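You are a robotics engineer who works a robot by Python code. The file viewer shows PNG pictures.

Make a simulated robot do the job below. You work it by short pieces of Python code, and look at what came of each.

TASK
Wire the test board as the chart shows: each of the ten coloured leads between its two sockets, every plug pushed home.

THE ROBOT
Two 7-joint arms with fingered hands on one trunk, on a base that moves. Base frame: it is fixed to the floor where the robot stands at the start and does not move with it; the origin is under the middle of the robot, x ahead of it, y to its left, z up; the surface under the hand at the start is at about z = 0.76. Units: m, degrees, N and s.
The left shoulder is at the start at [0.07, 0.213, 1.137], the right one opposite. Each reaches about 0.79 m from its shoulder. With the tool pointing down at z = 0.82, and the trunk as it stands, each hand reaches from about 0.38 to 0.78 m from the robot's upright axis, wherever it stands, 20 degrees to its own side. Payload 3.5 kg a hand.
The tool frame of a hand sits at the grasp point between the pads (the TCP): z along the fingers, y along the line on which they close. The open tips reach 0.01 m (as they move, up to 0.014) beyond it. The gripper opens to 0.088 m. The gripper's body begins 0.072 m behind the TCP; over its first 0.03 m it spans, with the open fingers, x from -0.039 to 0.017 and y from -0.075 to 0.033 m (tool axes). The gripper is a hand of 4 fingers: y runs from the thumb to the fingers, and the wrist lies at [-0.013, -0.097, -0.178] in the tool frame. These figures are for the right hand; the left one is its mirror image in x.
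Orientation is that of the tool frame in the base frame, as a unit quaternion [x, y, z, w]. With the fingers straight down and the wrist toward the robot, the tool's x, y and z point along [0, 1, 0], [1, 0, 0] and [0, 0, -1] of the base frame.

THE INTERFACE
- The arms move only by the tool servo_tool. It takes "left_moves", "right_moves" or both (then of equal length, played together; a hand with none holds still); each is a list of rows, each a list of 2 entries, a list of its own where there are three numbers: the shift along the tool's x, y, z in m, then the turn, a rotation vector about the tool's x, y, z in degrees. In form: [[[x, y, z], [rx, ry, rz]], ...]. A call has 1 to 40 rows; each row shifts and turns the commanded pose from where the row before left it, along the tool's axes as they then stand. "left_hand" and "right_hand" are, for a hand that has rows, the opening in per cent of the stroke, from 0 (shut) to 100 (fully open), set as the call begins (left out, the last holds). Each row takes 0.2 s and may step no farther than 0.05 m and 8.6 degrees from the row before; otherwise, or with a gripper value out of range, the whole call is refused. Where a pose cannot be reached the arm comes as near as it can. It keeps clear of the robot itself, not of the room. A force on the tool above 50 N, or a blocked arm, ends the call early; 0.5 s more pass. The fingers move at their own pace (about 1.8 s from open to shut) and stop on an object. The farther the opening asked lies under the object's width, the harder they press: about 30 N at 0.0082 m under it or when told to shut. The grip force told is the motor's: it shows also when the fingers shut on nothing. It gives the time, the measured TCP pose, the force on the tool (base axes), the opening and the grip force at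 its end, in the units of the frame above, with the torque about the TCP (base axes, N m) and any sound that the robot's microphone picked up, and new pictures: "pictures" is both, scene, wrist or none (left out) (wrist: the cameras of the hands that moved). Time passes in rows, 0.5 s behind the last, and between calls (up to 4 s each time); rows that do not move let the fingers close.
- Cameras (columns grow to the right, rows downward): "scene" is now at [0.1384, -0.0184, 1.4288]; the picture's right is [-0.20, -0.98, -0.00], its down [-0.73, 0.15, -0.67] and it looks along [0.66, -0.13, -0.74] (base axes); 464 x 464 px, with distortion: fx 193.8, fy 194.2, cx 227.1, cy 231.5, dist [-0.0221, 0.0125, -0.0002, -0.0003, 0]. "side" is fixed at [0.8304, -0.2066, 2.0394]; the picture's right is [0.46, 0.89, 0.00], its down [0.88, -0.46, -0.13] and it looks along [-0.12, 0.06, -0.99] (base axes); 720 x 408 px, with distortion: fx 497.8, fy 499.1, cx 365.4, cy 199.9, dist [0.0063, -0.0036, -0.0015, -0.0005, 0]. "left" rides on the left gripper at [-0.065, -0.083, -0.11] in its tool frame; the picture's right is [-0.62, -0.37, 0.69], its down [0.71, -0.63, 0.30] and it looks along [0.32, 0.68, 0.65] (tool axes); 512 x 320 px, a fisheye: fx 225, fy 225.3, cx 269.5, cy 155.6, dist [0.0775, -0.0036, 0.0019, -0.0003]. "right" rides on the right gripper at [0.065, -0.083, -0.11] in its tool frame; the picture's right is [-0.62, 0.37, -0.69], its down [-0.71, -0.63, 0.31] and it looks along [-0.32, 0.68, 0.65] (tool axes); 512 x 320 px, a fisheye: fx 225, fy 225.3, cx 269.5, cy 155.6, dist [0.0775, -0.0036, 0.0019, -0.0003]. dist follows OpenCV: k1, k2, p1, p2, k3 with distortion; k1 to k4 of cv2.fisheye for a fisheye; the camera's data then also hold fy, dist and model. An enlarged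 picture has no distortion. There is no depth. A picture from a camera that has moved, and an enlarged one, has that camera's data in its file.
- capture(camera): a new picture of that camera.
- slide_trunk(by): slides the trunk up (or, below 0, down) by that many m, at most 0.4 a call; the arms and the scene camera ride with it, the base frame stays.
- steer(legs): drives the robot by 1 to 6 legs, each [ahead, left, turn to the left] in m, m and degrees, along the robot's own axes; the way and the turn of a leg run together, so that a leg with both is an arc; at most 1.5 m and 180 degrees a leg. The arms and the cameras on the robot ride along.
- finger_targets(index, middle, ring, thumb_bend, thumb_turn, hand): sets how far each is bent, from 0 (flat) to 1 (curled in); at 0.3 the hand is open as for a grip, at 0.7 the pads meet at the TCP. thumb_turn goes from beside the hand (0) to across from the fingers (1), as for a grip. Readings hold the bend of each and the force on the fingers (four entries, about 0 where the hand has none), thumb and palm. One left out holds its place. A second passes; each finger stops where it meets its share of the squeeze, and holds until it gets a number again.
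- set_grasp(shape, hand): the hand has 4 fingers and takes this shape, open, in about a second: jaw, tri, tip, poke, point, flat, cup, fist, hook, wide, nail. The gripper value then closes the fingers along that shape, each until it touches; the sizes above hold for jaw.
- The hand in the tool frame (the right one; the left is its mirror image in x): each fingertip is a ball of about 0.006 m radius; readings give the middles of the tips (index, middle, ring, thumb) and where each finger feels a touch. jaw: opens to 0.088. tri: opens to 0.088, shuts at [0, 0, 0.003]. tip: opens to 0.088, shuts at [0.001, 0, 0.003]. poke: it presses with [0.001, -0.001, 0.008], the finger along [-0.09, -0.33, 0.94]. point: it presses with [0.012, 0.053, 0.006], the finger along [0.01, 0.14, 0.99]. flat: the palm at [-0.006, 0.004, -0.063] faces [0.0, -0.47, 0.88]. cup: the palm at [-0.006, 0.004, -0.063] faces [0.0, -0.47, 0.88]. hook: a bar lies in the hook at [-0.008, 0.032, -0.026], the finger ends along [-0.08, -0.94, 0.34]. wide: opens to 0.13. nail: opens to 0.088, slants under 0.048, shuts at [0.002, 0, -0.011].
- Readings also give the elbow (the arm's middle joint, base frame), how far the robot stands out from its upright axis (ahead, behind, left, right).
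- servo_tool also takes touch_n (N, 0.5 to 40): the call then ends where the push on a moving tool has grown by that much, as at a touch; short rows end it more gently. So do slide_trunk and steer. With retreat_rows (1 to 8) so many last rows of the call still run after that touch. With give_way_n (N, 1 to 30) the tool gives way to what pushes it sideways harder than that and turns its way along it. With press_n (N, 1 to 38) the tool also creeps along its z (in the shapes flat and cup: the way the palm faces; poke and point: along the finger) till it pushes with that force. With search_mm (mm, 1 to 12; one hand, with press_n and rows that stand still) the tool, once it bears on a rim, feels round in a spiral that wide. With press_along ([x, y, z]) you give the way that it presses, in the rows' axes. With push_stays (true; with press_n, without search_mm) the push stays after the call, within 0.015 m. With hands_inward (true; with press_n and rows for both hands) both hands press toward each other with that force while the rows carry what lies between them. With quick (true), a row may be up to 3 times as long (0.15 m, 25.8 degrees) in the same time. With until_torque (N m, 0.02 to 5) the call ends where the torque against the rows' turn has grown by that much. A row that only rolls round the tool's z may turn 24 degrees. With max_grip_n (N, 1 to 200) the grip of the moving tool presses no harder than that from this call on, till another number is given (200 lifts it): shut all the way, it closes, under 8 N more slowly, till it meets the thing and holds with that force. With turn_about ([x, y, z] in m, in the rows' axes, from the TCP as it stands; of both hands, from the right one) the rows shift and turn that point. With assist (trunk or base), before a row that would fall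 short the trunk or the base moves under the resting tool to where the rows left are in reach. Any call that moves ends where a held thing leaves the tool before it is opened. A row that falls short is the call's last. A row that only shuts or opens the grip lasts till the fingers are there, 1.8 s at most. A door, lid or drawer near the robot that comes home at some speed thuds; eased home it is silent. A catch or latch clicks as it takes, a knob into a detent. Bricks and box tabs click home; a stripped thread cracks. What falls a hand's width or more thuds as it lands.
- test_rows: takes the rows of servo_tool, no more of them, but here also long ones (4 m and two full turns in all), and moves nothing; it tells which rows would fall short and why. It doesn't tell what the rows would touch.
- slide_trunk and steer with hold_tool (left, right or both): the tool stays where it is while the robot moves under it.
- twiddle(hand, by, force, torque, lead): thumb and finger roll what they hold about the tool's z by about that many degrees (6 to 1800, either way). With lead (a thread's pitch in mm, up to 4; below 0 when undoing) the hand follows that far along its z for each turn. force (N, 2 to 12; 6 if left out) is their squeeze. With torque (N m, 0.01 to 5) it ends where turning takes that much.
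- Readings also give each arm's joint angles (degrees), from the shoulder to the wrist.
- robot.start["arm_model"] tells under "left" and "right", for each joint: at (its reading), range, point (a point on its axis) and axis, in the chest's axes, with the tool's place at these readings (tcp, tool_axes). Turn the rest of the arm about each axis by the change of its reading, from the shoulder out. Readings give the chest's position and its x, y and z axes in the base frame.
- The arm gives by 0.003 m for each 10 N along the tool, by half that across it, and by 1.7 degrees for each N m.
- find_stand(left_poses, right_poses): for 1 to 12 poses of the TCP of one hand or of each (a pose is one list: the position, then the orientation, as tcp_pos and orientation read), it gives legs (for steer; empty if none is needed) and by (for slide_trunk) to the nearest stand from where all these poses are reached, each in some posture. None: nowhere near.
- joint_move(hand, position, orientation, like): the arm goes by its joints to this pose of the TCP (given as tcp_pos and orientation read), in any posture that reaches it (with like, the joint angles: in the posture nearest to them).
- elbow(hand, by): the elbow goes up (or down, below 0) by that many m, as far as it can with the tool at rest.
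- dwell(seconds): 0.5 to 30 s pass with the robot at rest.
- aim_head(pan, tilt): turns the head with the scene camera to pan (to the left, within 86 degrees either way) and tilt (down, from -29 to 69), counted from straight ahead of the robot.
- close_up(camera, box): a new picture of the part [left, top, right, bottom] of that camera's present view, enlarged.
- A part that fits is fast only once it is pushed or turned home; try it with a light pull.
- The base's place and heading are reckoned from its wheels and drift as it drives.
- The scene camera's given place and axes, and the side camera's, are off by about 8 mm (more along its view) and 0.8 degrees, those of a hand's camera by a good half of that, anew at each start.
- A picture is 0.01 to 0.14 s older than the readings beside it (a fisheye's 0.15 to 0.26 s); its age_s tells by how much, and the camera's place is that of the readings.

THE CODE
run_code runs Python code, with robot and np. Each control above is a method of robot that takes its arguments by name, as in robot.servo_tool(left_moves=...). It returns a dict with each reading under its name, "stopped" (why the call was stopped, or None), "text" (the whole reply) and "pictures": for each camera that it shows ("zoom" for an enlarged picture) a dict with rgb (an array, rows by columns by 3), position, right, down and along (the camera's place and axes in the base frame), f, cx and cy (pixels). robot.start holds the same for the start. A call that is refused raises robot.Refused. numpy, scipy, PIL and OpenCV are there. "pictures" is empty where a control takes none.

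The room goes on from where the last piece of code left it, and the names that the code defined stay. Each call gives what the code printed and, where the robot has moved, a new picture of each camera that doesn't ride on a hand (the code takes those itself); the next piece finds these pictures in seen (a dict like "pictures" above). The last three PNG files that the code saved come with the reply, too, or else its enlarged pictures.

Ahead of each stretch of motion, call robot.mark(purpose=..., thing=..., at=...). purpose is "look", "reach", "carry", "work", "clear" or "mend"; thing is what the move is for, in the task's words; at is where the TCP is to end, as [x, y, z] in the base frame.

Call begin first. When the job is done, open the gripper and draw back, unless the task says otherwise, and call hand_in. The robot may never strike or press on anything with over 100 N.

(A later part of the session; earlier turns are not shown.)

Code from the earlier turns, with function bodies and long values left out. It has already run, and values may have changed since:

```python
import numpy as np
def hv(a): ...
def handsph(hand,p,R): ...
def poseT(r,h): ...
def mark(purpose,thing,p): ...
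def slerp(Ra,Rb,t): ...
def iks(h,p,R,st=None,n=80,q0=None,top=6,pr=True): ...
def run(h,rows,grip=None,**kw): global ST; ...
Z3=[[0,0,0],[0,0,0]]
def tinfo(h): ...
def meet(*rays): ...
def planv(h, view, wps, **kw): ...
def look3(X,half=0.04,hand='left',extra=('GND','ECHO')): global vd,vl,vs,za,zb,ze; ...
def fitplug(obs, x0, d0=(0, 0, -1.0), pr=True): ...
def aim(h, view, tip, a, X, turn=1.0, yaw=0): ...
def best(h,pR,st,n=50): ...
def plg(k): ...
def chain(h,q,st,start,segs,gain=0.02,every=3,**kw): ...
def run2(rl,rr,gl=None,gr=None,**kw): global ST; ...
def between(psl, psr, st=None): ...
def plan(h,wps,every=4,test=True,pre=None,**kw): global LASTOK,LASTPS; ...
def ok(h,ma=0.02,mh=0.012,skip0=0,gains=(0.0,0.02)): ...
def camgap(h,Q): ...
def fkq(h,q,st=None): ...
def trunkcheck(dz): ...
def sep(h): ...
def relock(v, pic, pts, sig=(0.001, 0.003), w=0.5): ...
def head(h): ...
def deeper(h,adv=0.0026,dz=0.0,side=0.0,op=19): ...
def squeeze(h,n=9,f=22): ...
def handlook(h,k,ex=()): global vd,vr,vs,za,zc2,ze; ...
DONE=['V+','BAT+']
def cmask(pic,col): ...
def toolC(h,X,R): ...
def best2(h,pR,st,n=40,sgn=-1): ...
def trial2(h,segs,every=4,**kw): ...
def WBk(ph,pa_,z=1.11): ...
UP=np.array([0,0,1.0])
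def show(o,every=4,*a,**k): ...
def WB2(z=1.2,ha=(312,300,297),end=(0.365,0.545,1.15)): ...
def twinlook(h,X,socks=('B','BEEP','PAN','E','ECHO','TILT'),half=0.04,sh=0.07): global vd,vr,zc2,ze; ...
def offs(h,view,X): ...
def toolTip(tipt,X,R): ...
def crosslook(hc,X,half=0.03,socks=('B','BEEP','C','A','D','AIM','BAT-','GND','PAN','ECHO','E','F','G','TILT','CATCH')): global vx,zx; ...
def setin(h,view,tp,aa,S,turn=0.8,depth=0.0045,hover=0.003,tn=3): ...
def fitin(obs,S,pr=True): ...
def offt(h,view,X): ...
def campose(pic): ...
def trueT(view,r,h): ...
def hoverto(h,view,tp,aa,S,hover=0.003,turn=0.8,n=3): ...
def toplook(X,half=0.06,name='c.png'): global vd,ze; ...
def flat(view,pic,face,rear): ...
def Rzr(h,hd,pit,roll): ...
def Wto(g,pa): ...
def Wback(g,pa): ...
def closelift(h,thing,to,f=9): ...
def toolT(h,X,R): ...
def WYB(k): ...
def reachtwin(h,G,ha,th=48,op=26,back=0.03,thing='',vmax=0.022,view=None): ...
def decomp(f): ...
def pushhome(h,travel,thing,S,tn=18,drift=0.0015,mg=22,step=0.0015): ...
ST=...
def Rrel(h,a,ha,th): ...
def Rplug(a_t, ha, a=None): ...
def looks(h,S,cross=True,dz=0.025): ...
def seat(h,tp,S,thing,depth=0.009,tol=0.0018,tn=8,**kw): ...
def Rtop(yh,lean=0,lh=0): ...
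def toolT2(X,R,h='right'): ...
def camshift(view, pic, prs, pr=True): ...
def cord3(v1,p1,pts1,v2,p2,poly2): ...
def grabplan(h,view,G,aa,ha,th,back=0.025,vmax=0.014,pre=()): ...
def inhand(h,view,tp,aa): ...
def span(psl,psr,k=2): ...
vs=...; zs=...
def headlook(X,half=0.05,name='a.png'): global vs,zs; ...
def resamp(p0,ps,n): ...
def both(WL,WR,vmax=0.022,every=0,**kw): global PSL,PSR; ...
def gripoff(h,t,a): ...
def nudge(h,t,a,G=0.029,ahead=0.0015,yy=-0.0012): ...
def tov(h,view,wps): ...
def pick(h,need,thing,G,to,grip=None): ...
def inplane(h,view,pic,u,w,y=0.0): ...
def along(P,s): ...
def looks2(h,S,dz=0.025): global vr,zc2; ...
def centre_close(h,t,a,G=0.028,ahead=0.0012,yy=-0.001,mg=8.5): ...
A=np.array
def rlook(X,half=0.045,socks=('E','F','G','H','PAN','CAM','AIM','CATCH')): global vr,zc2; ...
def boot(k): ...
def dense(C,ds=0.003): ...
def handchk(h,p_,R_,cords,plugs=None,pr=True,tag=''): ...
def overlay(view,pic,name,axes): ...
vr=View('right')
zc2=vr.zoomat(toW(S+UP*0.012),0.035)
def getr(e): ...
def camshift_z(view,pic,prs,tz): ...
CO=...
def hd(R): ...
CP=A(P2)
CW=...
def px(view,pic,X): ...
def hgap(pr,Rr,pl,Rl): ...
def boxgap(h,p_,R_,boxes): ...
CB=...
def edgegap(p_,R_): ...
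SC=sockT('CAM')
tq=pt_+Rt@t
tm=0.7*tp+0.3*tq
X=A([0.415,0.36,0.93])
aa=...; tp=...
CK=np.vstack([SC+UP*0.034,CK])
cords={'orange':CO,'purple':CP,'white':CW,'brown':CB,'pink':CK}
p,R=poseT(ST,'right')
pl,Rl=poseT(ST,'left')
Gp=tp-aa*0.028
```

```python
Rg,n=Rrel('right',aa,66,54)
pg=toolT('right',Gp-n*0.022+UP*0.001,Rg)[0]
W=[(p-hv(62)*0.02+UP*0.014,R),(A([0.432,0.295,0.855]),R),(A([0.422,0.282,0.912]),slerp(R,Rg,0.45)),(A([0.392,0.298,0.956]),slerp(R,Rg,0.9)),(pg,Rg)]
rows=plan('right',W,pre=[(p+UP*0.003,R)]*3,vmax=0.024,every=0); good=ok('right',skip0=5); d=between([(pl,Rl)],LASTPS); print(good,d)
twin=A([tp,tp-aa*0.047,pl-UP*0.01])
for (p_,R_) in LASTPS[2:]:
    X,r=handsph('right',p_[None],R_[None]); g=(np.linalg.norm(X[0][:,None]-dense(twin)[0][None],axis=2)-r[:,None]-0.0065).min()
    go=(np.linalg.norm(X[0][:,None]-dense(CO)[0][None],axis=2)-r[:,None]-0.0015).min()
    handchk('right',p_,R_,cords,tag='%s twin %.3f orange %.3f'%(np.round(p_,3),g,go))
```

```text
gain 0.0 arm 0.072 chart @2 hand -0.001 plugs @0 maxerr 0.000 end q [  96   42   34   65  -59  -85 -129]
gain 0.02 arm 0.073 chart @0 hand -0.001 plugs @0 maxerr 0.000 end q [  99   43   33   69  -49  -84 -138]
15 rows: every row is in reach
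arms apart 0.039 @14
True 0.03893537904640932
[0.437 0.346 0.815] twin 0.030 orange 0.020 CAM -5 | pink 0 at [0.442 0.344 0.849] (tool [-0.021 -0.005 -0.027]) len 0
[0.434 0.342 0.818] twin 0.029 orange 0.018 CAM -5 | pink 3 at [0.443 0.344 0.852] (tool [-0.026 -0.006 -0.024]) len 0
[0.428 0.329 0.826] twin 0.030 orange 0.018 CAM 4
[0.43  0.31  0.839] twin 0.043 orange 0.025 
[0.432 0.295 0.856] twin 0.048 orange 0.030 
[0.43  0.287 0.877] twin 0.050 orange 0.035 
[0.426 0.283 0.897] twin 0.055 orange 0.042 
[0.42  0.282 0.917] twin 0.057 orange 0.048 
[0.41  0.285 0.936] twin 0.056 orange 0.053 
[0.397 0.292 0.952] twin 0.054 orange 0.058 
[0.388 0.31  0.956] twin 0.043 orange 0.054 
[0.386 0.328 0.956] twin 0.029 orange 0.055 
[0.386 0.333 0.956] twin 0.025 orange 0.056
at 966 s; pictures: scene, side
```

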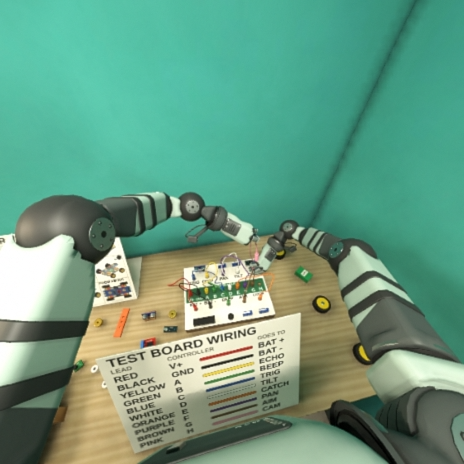

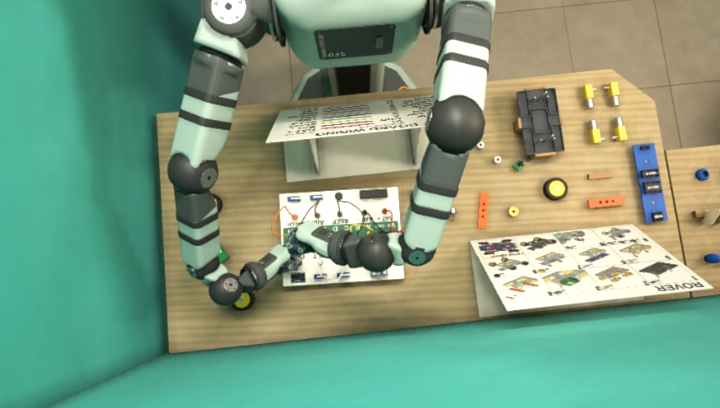

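```python
if good and d>0.02:
    mark('clear','pink plug',W[1][0])
    run('right',rows[:6],25); print(ST['stopped'])
    if not ST['stopped']:
        mark('reach','pink plug (twin)',Gp)
        run('right',rows[6:]+[Z3]*2,28); tinfo('right')
        rlook(Gp,0.045); crosslook('left',Gp,0.045); headlook(Gp,0.05,'c.png')
```

```text
right stop: None T [0.4315 0.3089 0.832 ] F [-0.5036 -0.6296  0.1   ] w 0.0219 grip 0.0 q [  83   31   25   43  -56  -77 -137] el [0.24 0.18 1.13] zc 1.1831
    {"right joints allow a turn about the tool's z of": [360.0, -60.0]}
None
right stop: None T [0.3884 0.3323 0.9478] F [ 0.3332 -0.2983 -0.1   ] w 0.0233 grip 0.0 q [  96   42   32   66  -59  -84 -130] el [0.21 0.13 1.18] zc 1.1831
    {'left_mean force': [-0.14, -0.07, -0.06], 'right_mean force': [0.05, 0.22, 0.0], "right joints allow a turn about the tool's z of": [360.0, -50.0]}
  pinch [0.3894 0.3351 0.9452] ff [0.0, 0.1, 0.0, 0.0, 0.0, 0.0] tips [0.0063, 0.0183, 0.0031] [0.0001, -0.02, 0.0025] touch None depth None
right locked on ['H'] err mm 0.01 d [0.8 0.6 0.6] [ 0.09 -0.07 -0.05]
left locked on ['H'] err mm 0.02 d [ 0.3 -1.   0.5] [-0.18 -0.01  0.07]
scene locked on ['H'] err mm 0.00 d [-0. -0.  0.] [-0.  0. -0.]
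at 970 s; pictures: scene, side, b.png, a.png, c.png
```

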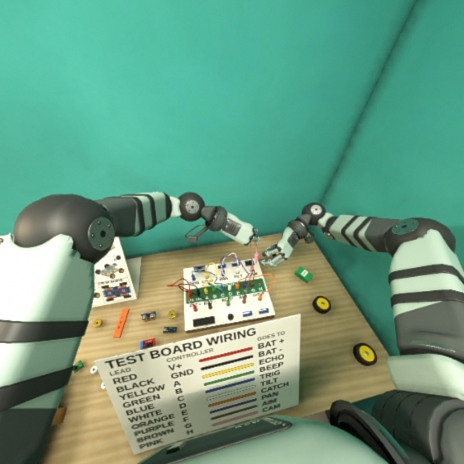

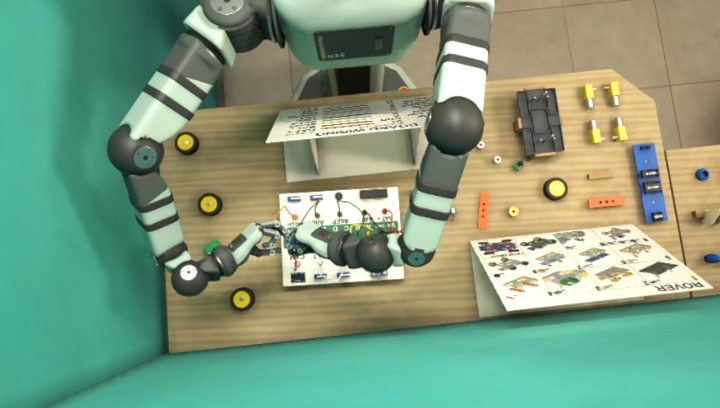

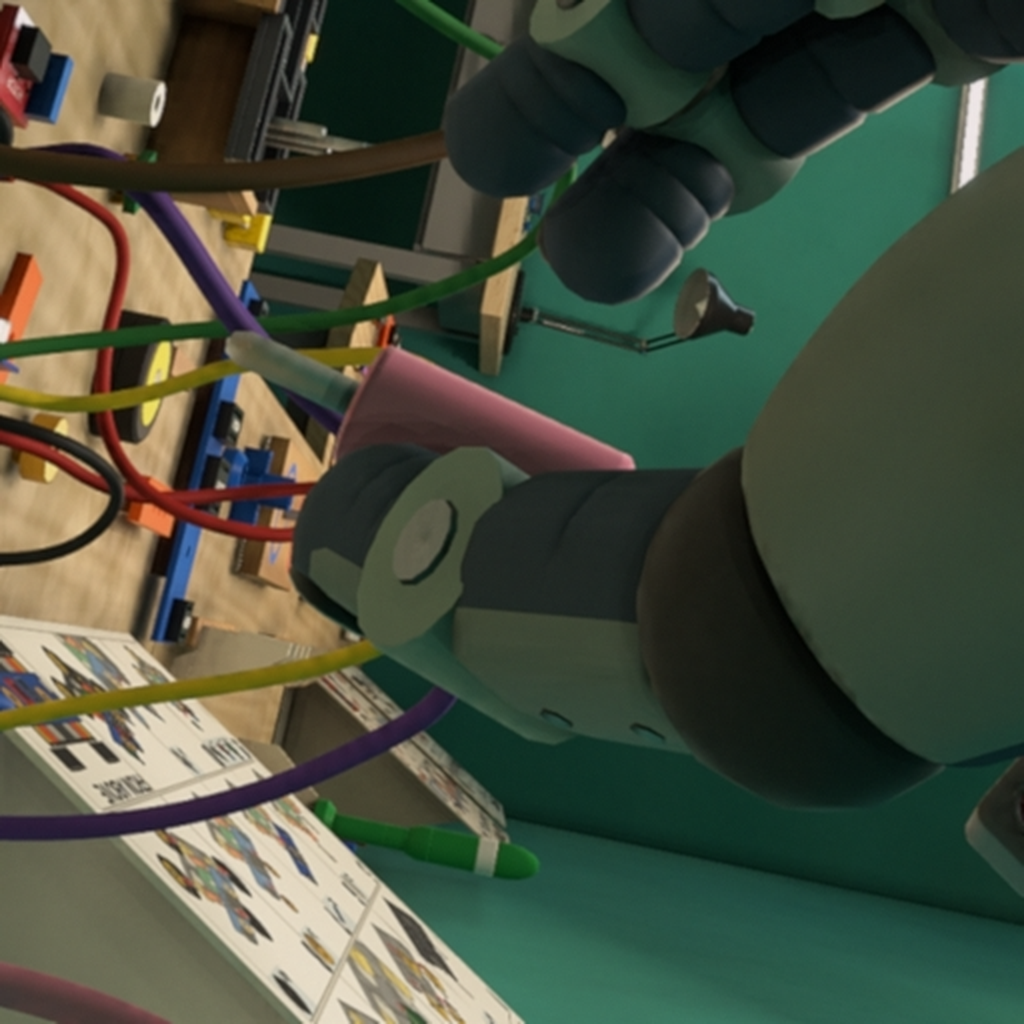

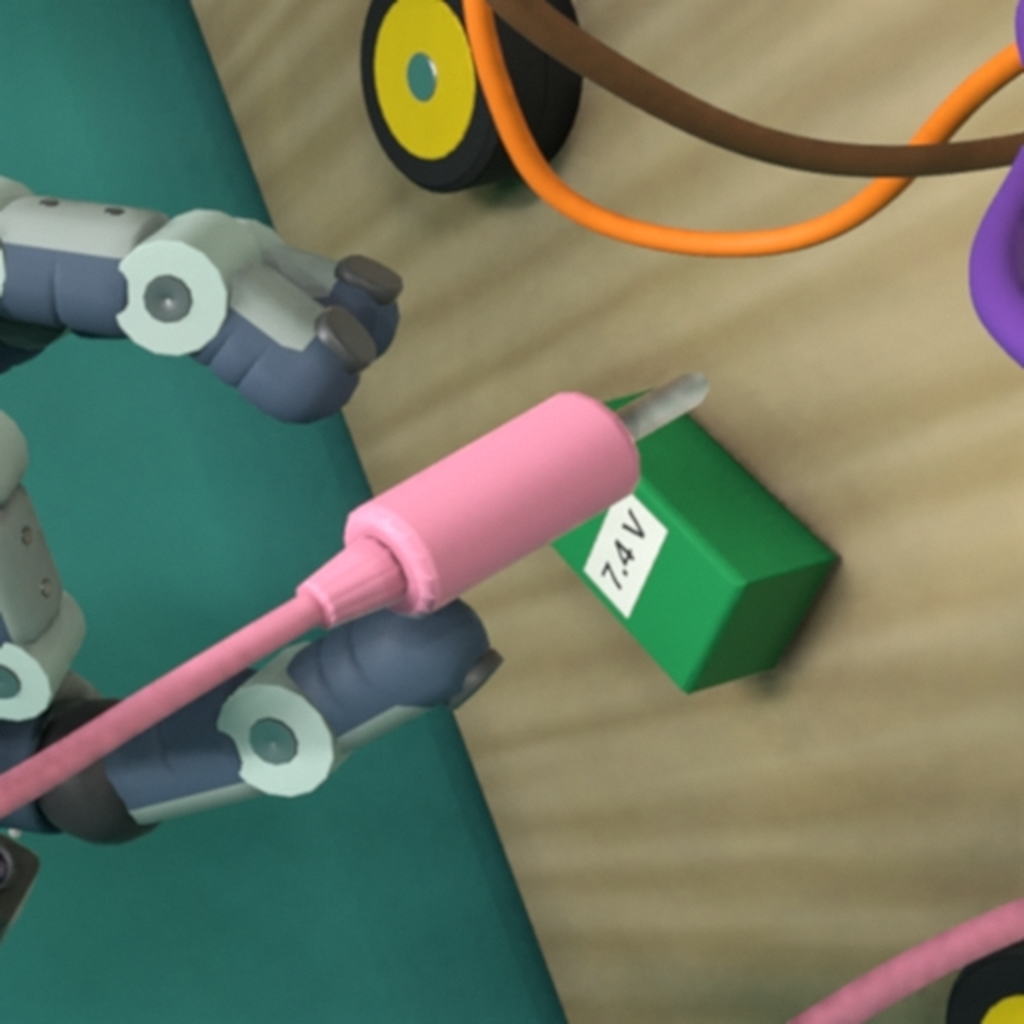

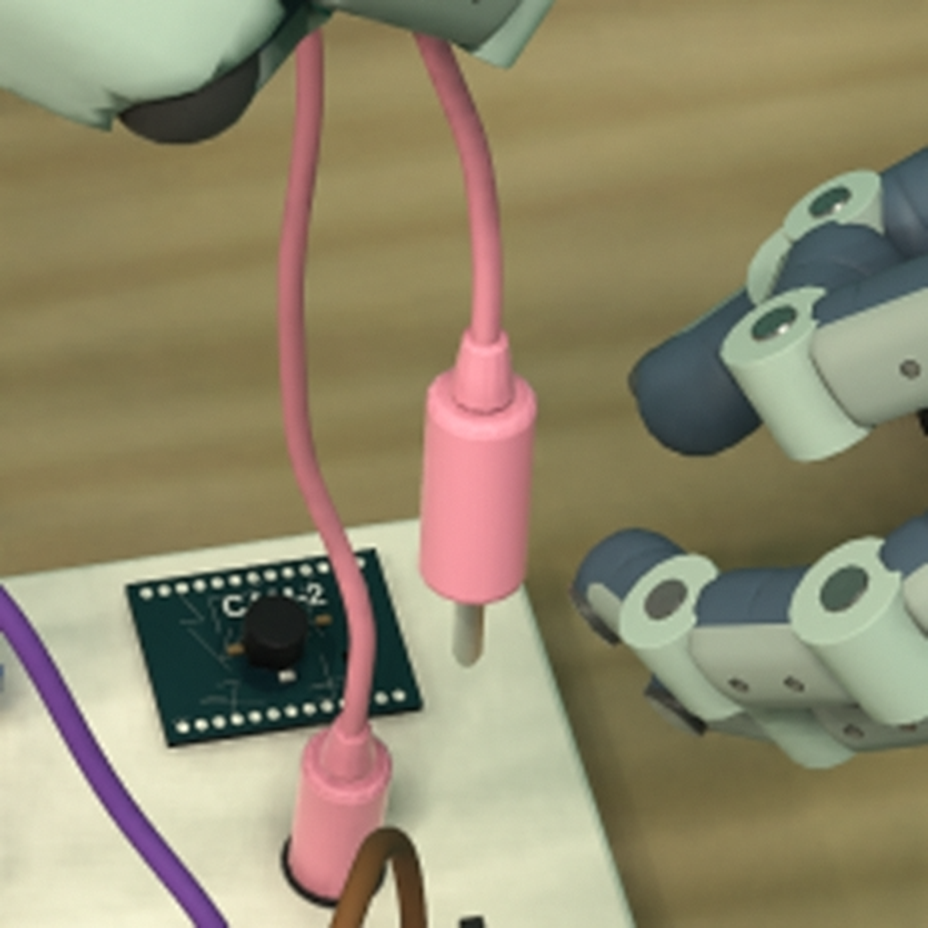

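```python
tp,aa=fitplug([(vs,zs,'tip',467,666),(vs,zs,'boot',487,339),(vs,zs,'rear',482,400),(vr,zc2,'tip',228,344),(vr,zc2,'face',366,405),(vx,zx,'tip',706,382),(vx,zx,'boot',316,605),(vx,zx,'rear',392,561)],tp)
t,a,Rt=inhand('right',vr,tp,aa); gripoff('right',t,a)
Rg,n=Rrel('right',aa,66,55); Gp=tp-aa*0.028
rows=planv('right',vr,[toolT('right',Gp+n*0.003-Rg[:,1]*0.0003,Rg)],vmax=0.008,every=0)
print(hgap(*LASTPS[-1],*poseT(ST,'left')))
if LASTOK:
    run('right',rows+[Z3]*2,28); tinfo('right')
    rlook(Gp,0.035); crosslook('left',Gp,0.035); headlook(Gp,0.04,'c.png')
```

```text
plug tip [0.3898 0.356  0.924 ] dir [-0.239  0.016 -0.971] tilt 13.9 heading 176 max res mm 0.72
in tool [0.0057 0.003  0.0329] [0.8031 0.0086 0.5957] th 53.4
along 22.8 mm; tripod is ahead of the axis by -20.3, toward the fingers by -3.1
gain 0.0 arm 0.103 wallR @0 hand 0.114 plugs @0 maxerr 0.000 end q [  93   40   37   64  -57  -84 -130]
gain 0.02 arm 0.102 wallR @0 hand 0.114 plugs @0 maxerr 0.000 end q [  95   41   37   66  -49  -83 -137]
6 rows: every row is in reach
(np.float64(0.032), array([-0.022,  0.024, -0.036]), np.float64(0.009), array([-0.001,  0.022, -0.012]), np.float64(0.007))
right stop: None T [0.3951 0.3526 0.9533] F [0.2053 0.2964 0.7   ] w 0.0233 grip 0.0 q [  95   41   35   65  -58  -83 -130] el [0.22 0.14 1.18] zc 1.1831
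    {'left_mean force': [0.01, 0.65, -0.02], 'right_mean force': [-0.48, -0.15, -0.2], "right joints allow a turn about the tool's z of": [360.0, -50.0]}
  pinch [0.3961 0.3555 0.9507] ff [0.0, 0.0, 0.1, 0.0, 0.0, 0.1] tips [0.0063, 0.0183, 0.0031] [0.0001, -0.02, 0.0025] touch None depth None
right locked on ['H'] err mm 0.03 d [0.7 1.9 1.5] [ 0.23 -0.06 -0.05]
left locked on ['H'] err mm 0.02 d [ 0.4 -1.   0.4] [-0.16 -0.04  0.08]
scene locked on ['H'] err mm 0.00 d [-0.  0. -0.] [0. 0. 0.]
at 972 s; pictures: scene, side, b.png, a.png, c.png
```

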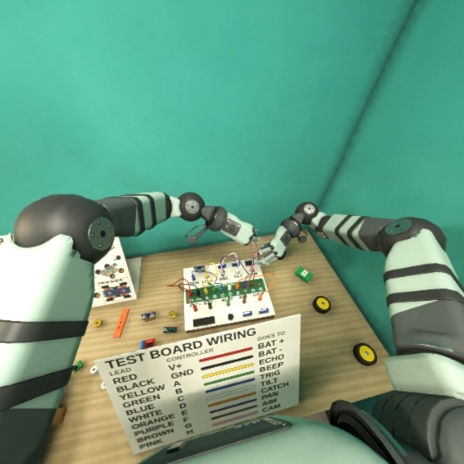

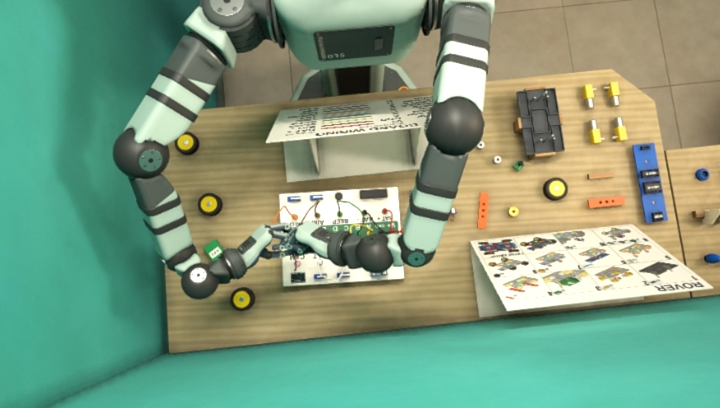

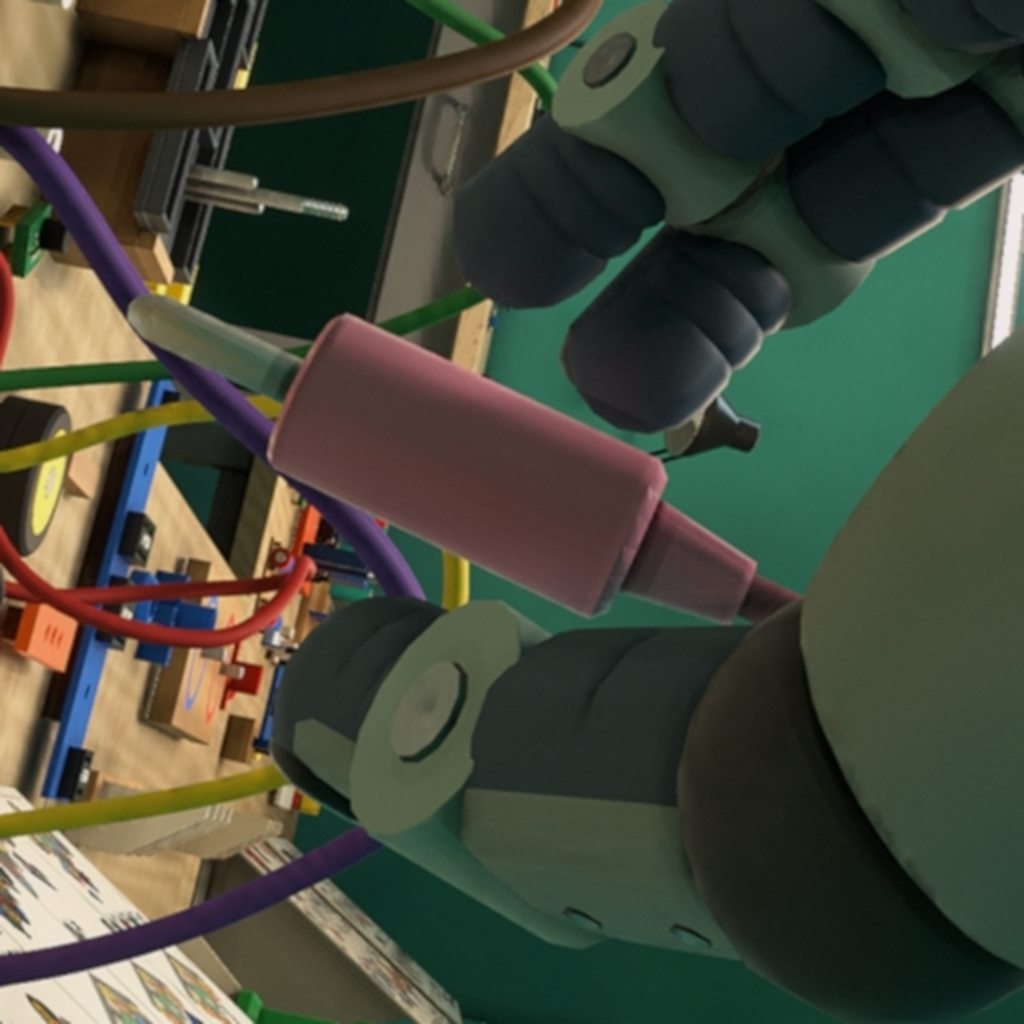

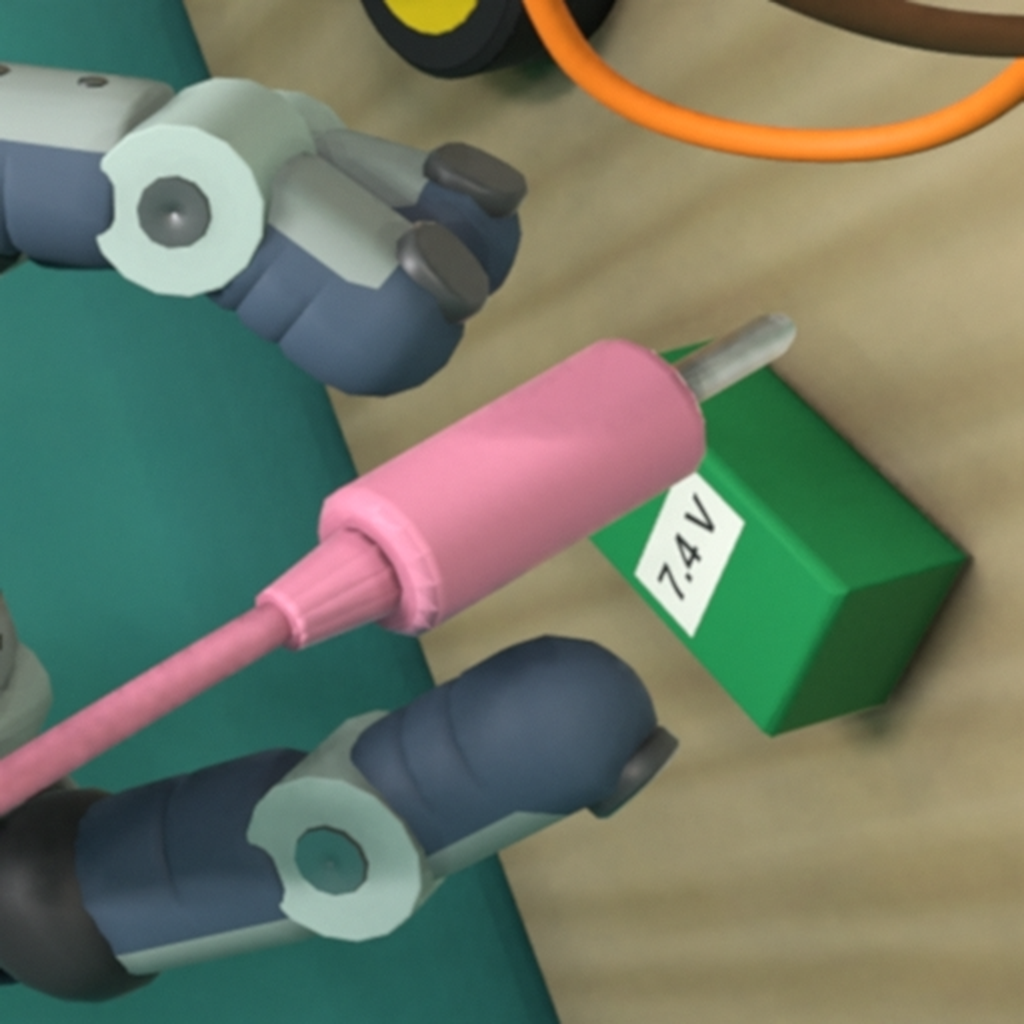

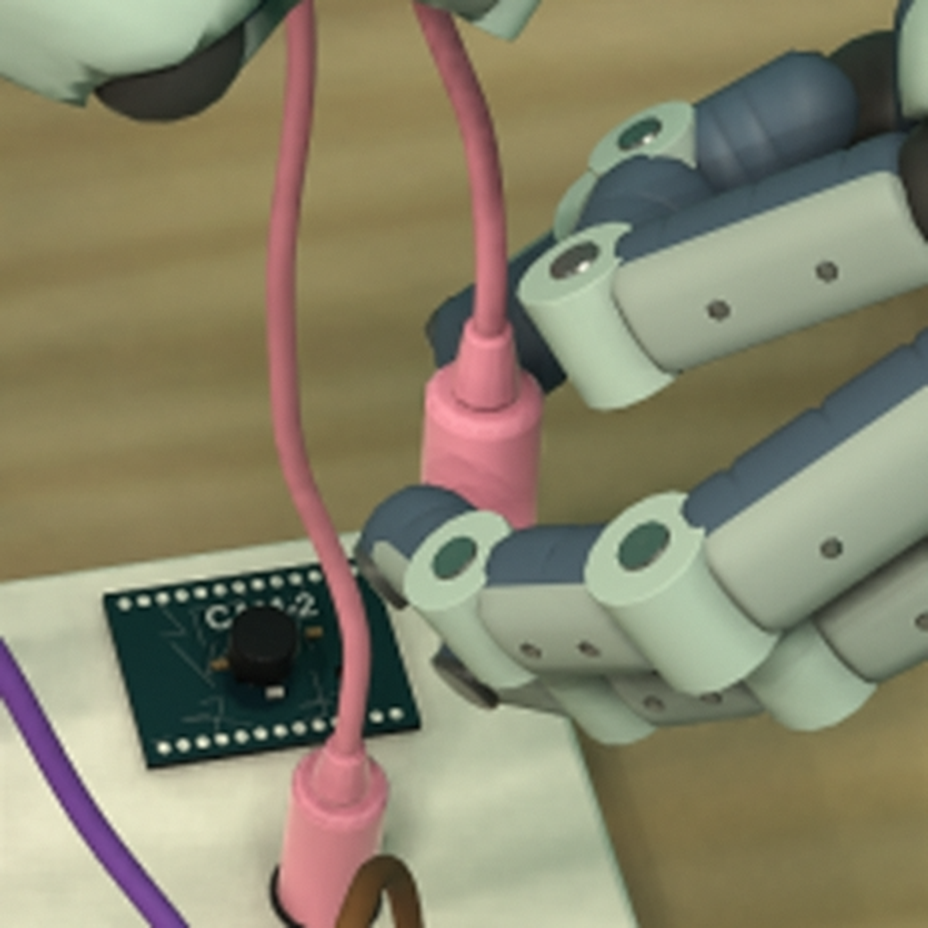

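```python
obs=[(vr,zc2,'tip',130,310),(vr,zc2,'face',309,388),(vr,zc2,'rear',630,535),(vr,zc2,'boot',747,589),(vx,zx,'tip',793,323),(vx,zx,'boot',281,618),(vx,zx,'rear',381,559),(vs,zs,'boot',489,331),(vs,zs,'rear',484,402)]
print(decomp(fitplug))
print(decomp(inhand))
print(decomp(gripoff))
print(tp,aa)
```

```text
v=each(obs)#0; pic=each(obs)#1; k=each(obs)#2; u=each(obs)#3; w=each(obs)#4;   append ([k]+hray(v,pic,u,w)); <JUMP_BACKWARD to L1>; obs; w=w; u=u; k=k; pic=pic; v=v; rs=[]; k=each(rs)#0; o=each(rs)#1; d=each(rs)#2;   append [k,toT(o),(RT.T@d)]; <JUMP_BACKWARD to L3>; rs; d=d; o=o; k=k; rs=[]; d0=np.array(d0,float); d0=(d0/=np.linalg.norm(d0)); <MAKE_FUNCTION >; <SET_FUNCTION_ATTRIBUTE closure>; res=<code>; s=least_squares(res,np.r_[[x0,0,0,0]],(([0.001]*3)+([0.05]*3)) kw('x_scale',)); a=(rv(s.x[3:None])@d0); IF_FALSE pr ->914; print('plug tip',np.round(s.x[None:3],4),'dir',np.round(a,3),('tilt %.1f'%np.degrees(np.arccos(-a[2]))),('heading %.0f'%np.degrees(np.arctan2(a[1],a[0]))),('max res mm %.2f'%(1000*np.abs(s.fun).max()))); return [s.x[None:3],a]; <SWAP>; [d0,rs]; <SWAP>; w=?; u=?; k=?; pic=?; v=?; <RERAISE >; <SWAP>; ?; <SWAP>; d=?; o=?; k=?; <RERAISE >
pt_=trueT(view,ST,h)#0; Rt=trueT(view,ST,h)#1; t=(Rt.T@(tp-pt_)); a=(Rt.T@aa); print('in tool',t,a,('th %.1f'%np.degrees(np.arccos(a[2])))); return [t,a,Rt]
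d=(TRIC[h]-t); s=-(d@a); e=(d-(a*(d@a))); n=(np.array([]+(0, 0, 1.0))-(a*a[2])); n=(n/=np.linalg.norm(n)); print(('along %.1f mm; tripod is ahead of the axis by %.1f, toward the fingers by %.1f'%[(1000*s),((1000*e)@n),(1000*e[1])])); return [s,(e@n),e[1]]
[0.3898 0.356  0.924 ] [-0.239   0.0163 -0.9709]
at 972 s; pictures: none, as the robot has not moved
```

```python
tp,aa=fitplug(obs,tp)
t,a,Rt=inhand('right',vr,tp,aa)
print(gripoff('right',t,a))
overlay(vr,zc2,'b.png',[(tp,aa,(0,255,0))]); overlay(vx,zx,'a.png',[(tp,aa,(0,255,0))])
```

```text
plug tip [0.3896 0.3563 0.924 ] dir [-0.232  0.02  -0.972] tilt 13.5 heading 175 max res mm 0.79
in tool [ 0.0238 -0.0006  0.0179] [ 0.815  -0.0112  0.5793] th 54.6
along 28.5 mm; tripod is ahead of the axis by 1.9, toward the fingers by -0.0
(np.float64(0.028488053590632594), np.float64(0.0019372640558808654), np.float64(-4.115828139897098e-05))
at 972 s; pictures: b.png, a.png
```

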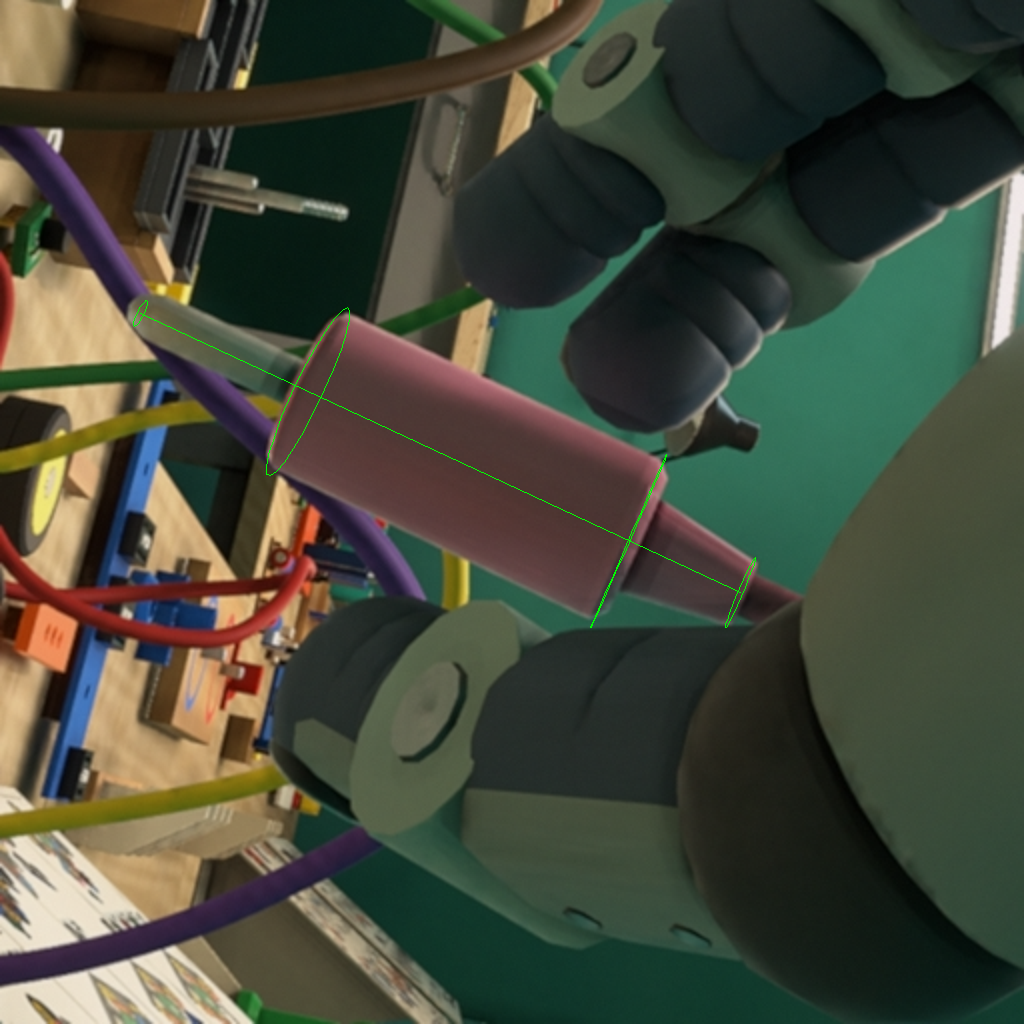

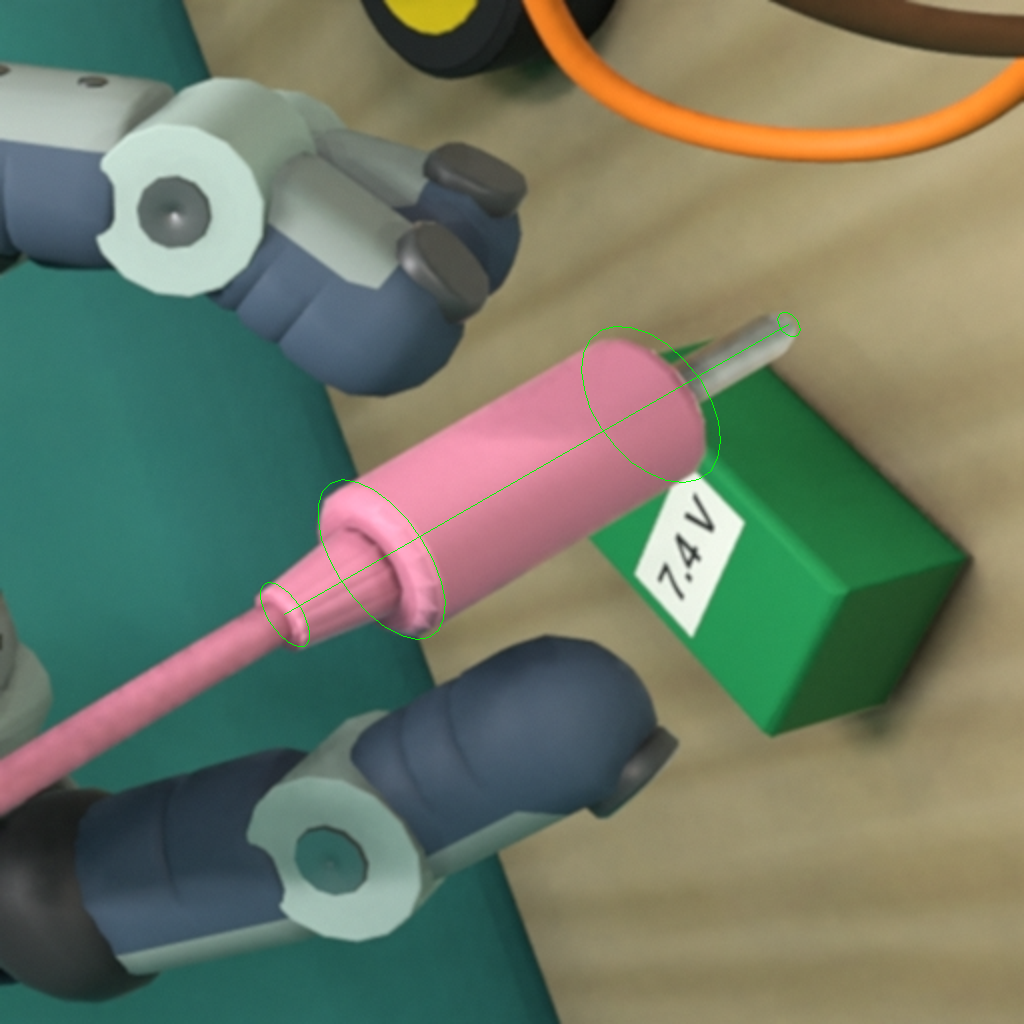

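```python
print(decomp(nudge)); print(decomp(run)); print(decomp(plan)); print(decomp(handchk)); print(decomp(hoverto)); print(decomp(seat)); print(decomp(pushhome))
```

```text
s=gripoff(h,t,a)#0; f=gripoff(h,t,a)#1; y=gripoff(h,t,a)#2; n=(np.array([]+(0, 0, 1.0))-(a*a[2])); n=(n/=np.linalg.norm(n)); d=(((n*(ahead-f))+np.array([0,(yy-y),0]))-(a*(G-s))); x=each((d/2));   append float(x); <JUMP_BACKWARD to L1>; (d/2); x=x; return ([[[],[]+(0, 0, 0)]]*2); <SWAP>; ?; <SWAP>; x=?; <RERAISE >
i=each(range(0,len(rows),40)); <BUILD_MAP >; a=rows[i:(i+40)]; IF_NONE grip ->108; IF_FALSE (ibool(==)0) ->108; a[(h+'_hand')]=grip; old=ST; <BUILD_MAP >; <DICT_MERGE >; <DICT_MERGE >; <CALL_FUNCTION_EX >; ST=kw; LOG.append([h,old,rows[i:(i+40)],ST]); IF_TRUE ST['stopped'] ->266; <JUMP_BACKWARD to L1>; a; <JUMP_FORWARD to L5>; (); rep(h); return ST
p=poseT(ST,h)#0; R=poseT(ST,h)#1; IF_TRUE pre ->58; pre; pre=[]; IF_FALSE pre ->94; <JUMP_FORWARD to L3>; <BUILD_MAP >; <DICT_MERGE >; <CALL_FUNCTION_EX >; ps=([([[p,R]]+list(wps))]+kw); rows=torows(p,R,ps); LASTPS=ps; LASTOK=True; gain=each((0.0, 0.02)); o=sim(h,ps,ST[(h+'_joint angles')],standT(ST),gain); IF_FALSE every ->306; IF_FALSE gain ->306; show(o,every); x=each(o);   append x['cl']; <JUMP_BACKWARD to L6>; o; x=x; i=int(np.argmin([])); x=each(o);   append x['ch']; <JUMP_BACKWARD to L8>; o; x=x; j=int(np.argmin([])); <MAKE_FUNCTION >; 'gain'(gain,('arm %.3f %s @%d'%[o[i]['cl'],o[i]['w'],i]),('hand %.3f %s @%d'%[o[j]['ch'],o[j]['wh'],j]),'maxerr %.3f',(max%<code>(o())),'end q',np.round(o[-1]['q']).astype(int)); <JUMP_BACKWARD to L4>; print; IF_FALSE test ->1064; k=int(np.ceil((len(ps)/40))); IF_FALSE (kbool(==)1) ->848; <JUMP_FORWARD to L12>; tr=torows(p,R,(ps[[(k-1),-1,k]][None:39]+[ps[-1]])); <BUILD_MAP >; <BUILD_MAP >; <DICT_MERGE >;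 <CALL_FUNCTION_EX >; t=tr['text'].split('\n')[0]; LASTOK=('every row is in reach' in t); print(len(rows),'rows:',t[None:330]); return rows; (); x=robot.test_rows; <RERAISE >; rows; x=(0.0, 0.02); <RERAISE >
X=handsph(h,p_[None],R_[None])#0; r=handsph(h,p_[None],R_[None])#1; X=X[0]; IF_FALSE (hbool(==)'right') ->130; <JUMP_FORWARD to L2>; tips=([]+(1, 1, 1)*[]+(-1, 1, 1)); X=np.vstack([X,(p_+(tips@R_.T))]); r=np.r_[[r,([0.006]*3)]]; out=[]; IF_TRUE plugs ->298; plugs; k=each(DONE); Pk=(sockT(k)+np.outer(np.linspace(0.006,0.03,6),UP)); rk=np.array([]+(0.0065, 0.0065, 0.0065, 0.0065, 0.006, 0.003)); d=((np.linalg.norm((X[[[None,None],None]]-Pk[None]),2 kw('axis',))-r[[[None,None],None]])-rk[None]).min(); IF_TRUE (dbool(<)0.015) ->632; <JUMP_BACKWARD to L4>; out.append(('%s %.0f'%[k,(d*1000)])); <JUMP_BACKWARD to L4>; DONE; nm=each(cords.items())#0; C=each(cords.items())#1; D_=dense(C)[0]; d=((np.linalg.norm((X[[[None,None],None]]-D_[None]),2 kw('axis',))-r[[[None,None],None]])-0.0015); j=d.min(0); IF_TRUE (j.min()bool(<)0.005) ->952; <JUMP_BACKWARD to L7>; i=j.argmin(); out.append(('%s %.0f at %s (tool %s) len %.0f'%[nm,(j.min()*1000),np.round(D_[i],3),np.round((R_.T@(D_[i]-p_)),3),((j<0).sum()*3)])); <JUMP_BACKWARD to L7>; cords.items(); IF_FALSE pr ->1312; print(tag,' | '.join(out)); return None; return None
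p0=poseT(ST,h)#0; R0=poseT(ST,h)#1; pt_=trueT(view,ST,h)#0; Rt=trueT(view,ST,h)#1; ax=np.cross(aa,-UP); s=np.linalg.norm(ax); M=rv((((ax/max(s,1e-09))*np.arcsin(min(s,1)))*turn)); p1=((S+(hover*UP))+(M@(pt_-tp))); d=(p1-pt_); i=each(range(n));   append [(p0+np.r_[[(d[None:2]*min(1,((i+1)/(n-0.9)))),((d[2]*(i+1))/n)]]),slerp(R0,(M@R0),min(1,((i+1)/(n-0.9))))]; <JUMP_BACKWARD to L1>; range(n); ps=[]; i=i; print('move',np.round((d*1000),1)); return torows(p0,R0,ps); <SWAP>; ?; <SWAP>; i=?; <RERAISE >
e=(S-tp); print('offset mm',np.round((e*1000),1)); IF_FALSE (np.linalg.norm(e[None:2])bool(>)tol) ->180; print('NOT SET'); return False; L=((-e[2]+depth)-0.0003); n=int(np.ceil((L/0.0015))); mark('work',thing,(S+(UP*0.023))); <BUILD_MAP >; <DICT_MERGE >; <CALL_FUNCTION_EX >; kw; tinfo(h); return True
n=int(np.ceil((travel/step))); b=-hv(head(h)); mark('work',thing,(S+(UP*0.015))); run(h,([Z3]+rel(h,([(((-UP*travel)/n)+((b*drift)/n))]*n))),0,mg,tn kw('grip', 'max_grip_n', 'touch_n')); print('HEARD',ST.get('heard')); tinfo(h); return None
at 972 s; pictures: none, as the robot has not moved
```

```python
rows=nudge('right',t,a,0.028,0.003,-0.0002)
print(rows)
mark('reach','pink lead, second plug',poseT(ST,'right')[0])
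run('right',rows+[Z3],None)
if not ST['stopped']:
    run('right',[Z3]*7,0,max_grip_n=8.5)
    tinfo('right')
rlook(tp-aa*0.024,0.035); crosslook('left',tp-aa*0.024,0.035)
```

```text
along 28.5 mm; tripod is ahead of the axis by 1.9, toward the fingers by -0.0
[[[-0.00010890010859926873, -7.792562416082728e-05, 0.0005744906693602459], [0, 0, 0]], [[-0.00010890010859926873, -7.792562416082728e-05, 0.0005744906693602459], [0, 0, 0]]]
right stop: None T [0.3952 0.3542 0.9512] F [-0.7245 -0.0717 -0.4   ] w 0.0233 grip 0.1 q [  95   40   35   65  -58  -83 -130] el [0.22 0.14 1.18] zc 1.1831
    {"right joints allow a turn about the tool's z of": [360.0, -50.0]}
right stop: None T [0.3953 0.3543 0.9513] F [-0.093  -0.0368  0.3   ] w 0.0058 grip 8.3 q [  95   40   35   65  -58  -83 -130] el [0.22 0.14 1.18] zc 1.1831
    {'left_mean force': [0.11, -0.01, -0.11], 'right_mean force': [0.04, -0.05, 0.14], 'right_touch': [[0.0063, 0.006, 0.0039], [-0.0064, 0.0067, 0.0009], None, [-0.0001, -0.0056, 0.0017]], "right joints allow a turn about the tool's z of": [360.0, -50.0]}
  pinch [0.3963 0.3572 0.9487] ff [5.0, 3.8, 0.0, 0.0, 8.7, 0.0] tips [0.0083, 0.0089, 0.0029] [-0.0003, -0.0104, 0.0027] touch [[0.0063, 0.006, 0.0039], [-0.0064, 0.0067, 0.0009], None, [-0.0001, -0.0056, 0.0017]] depth [0.0058, -0.0058, None, 0.0023]
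right locked on ['H'] err mm 0.03 d [1.4 1.2 1. ] [ 0.16 -0.1  -0.08]
left locked on ['H'] err mm 0.02 d [ 0.4 -0.9  0.4] [-0.16 -0.04  0.08]
at 975 s; pictures: scene, side, b.png, a.png
```

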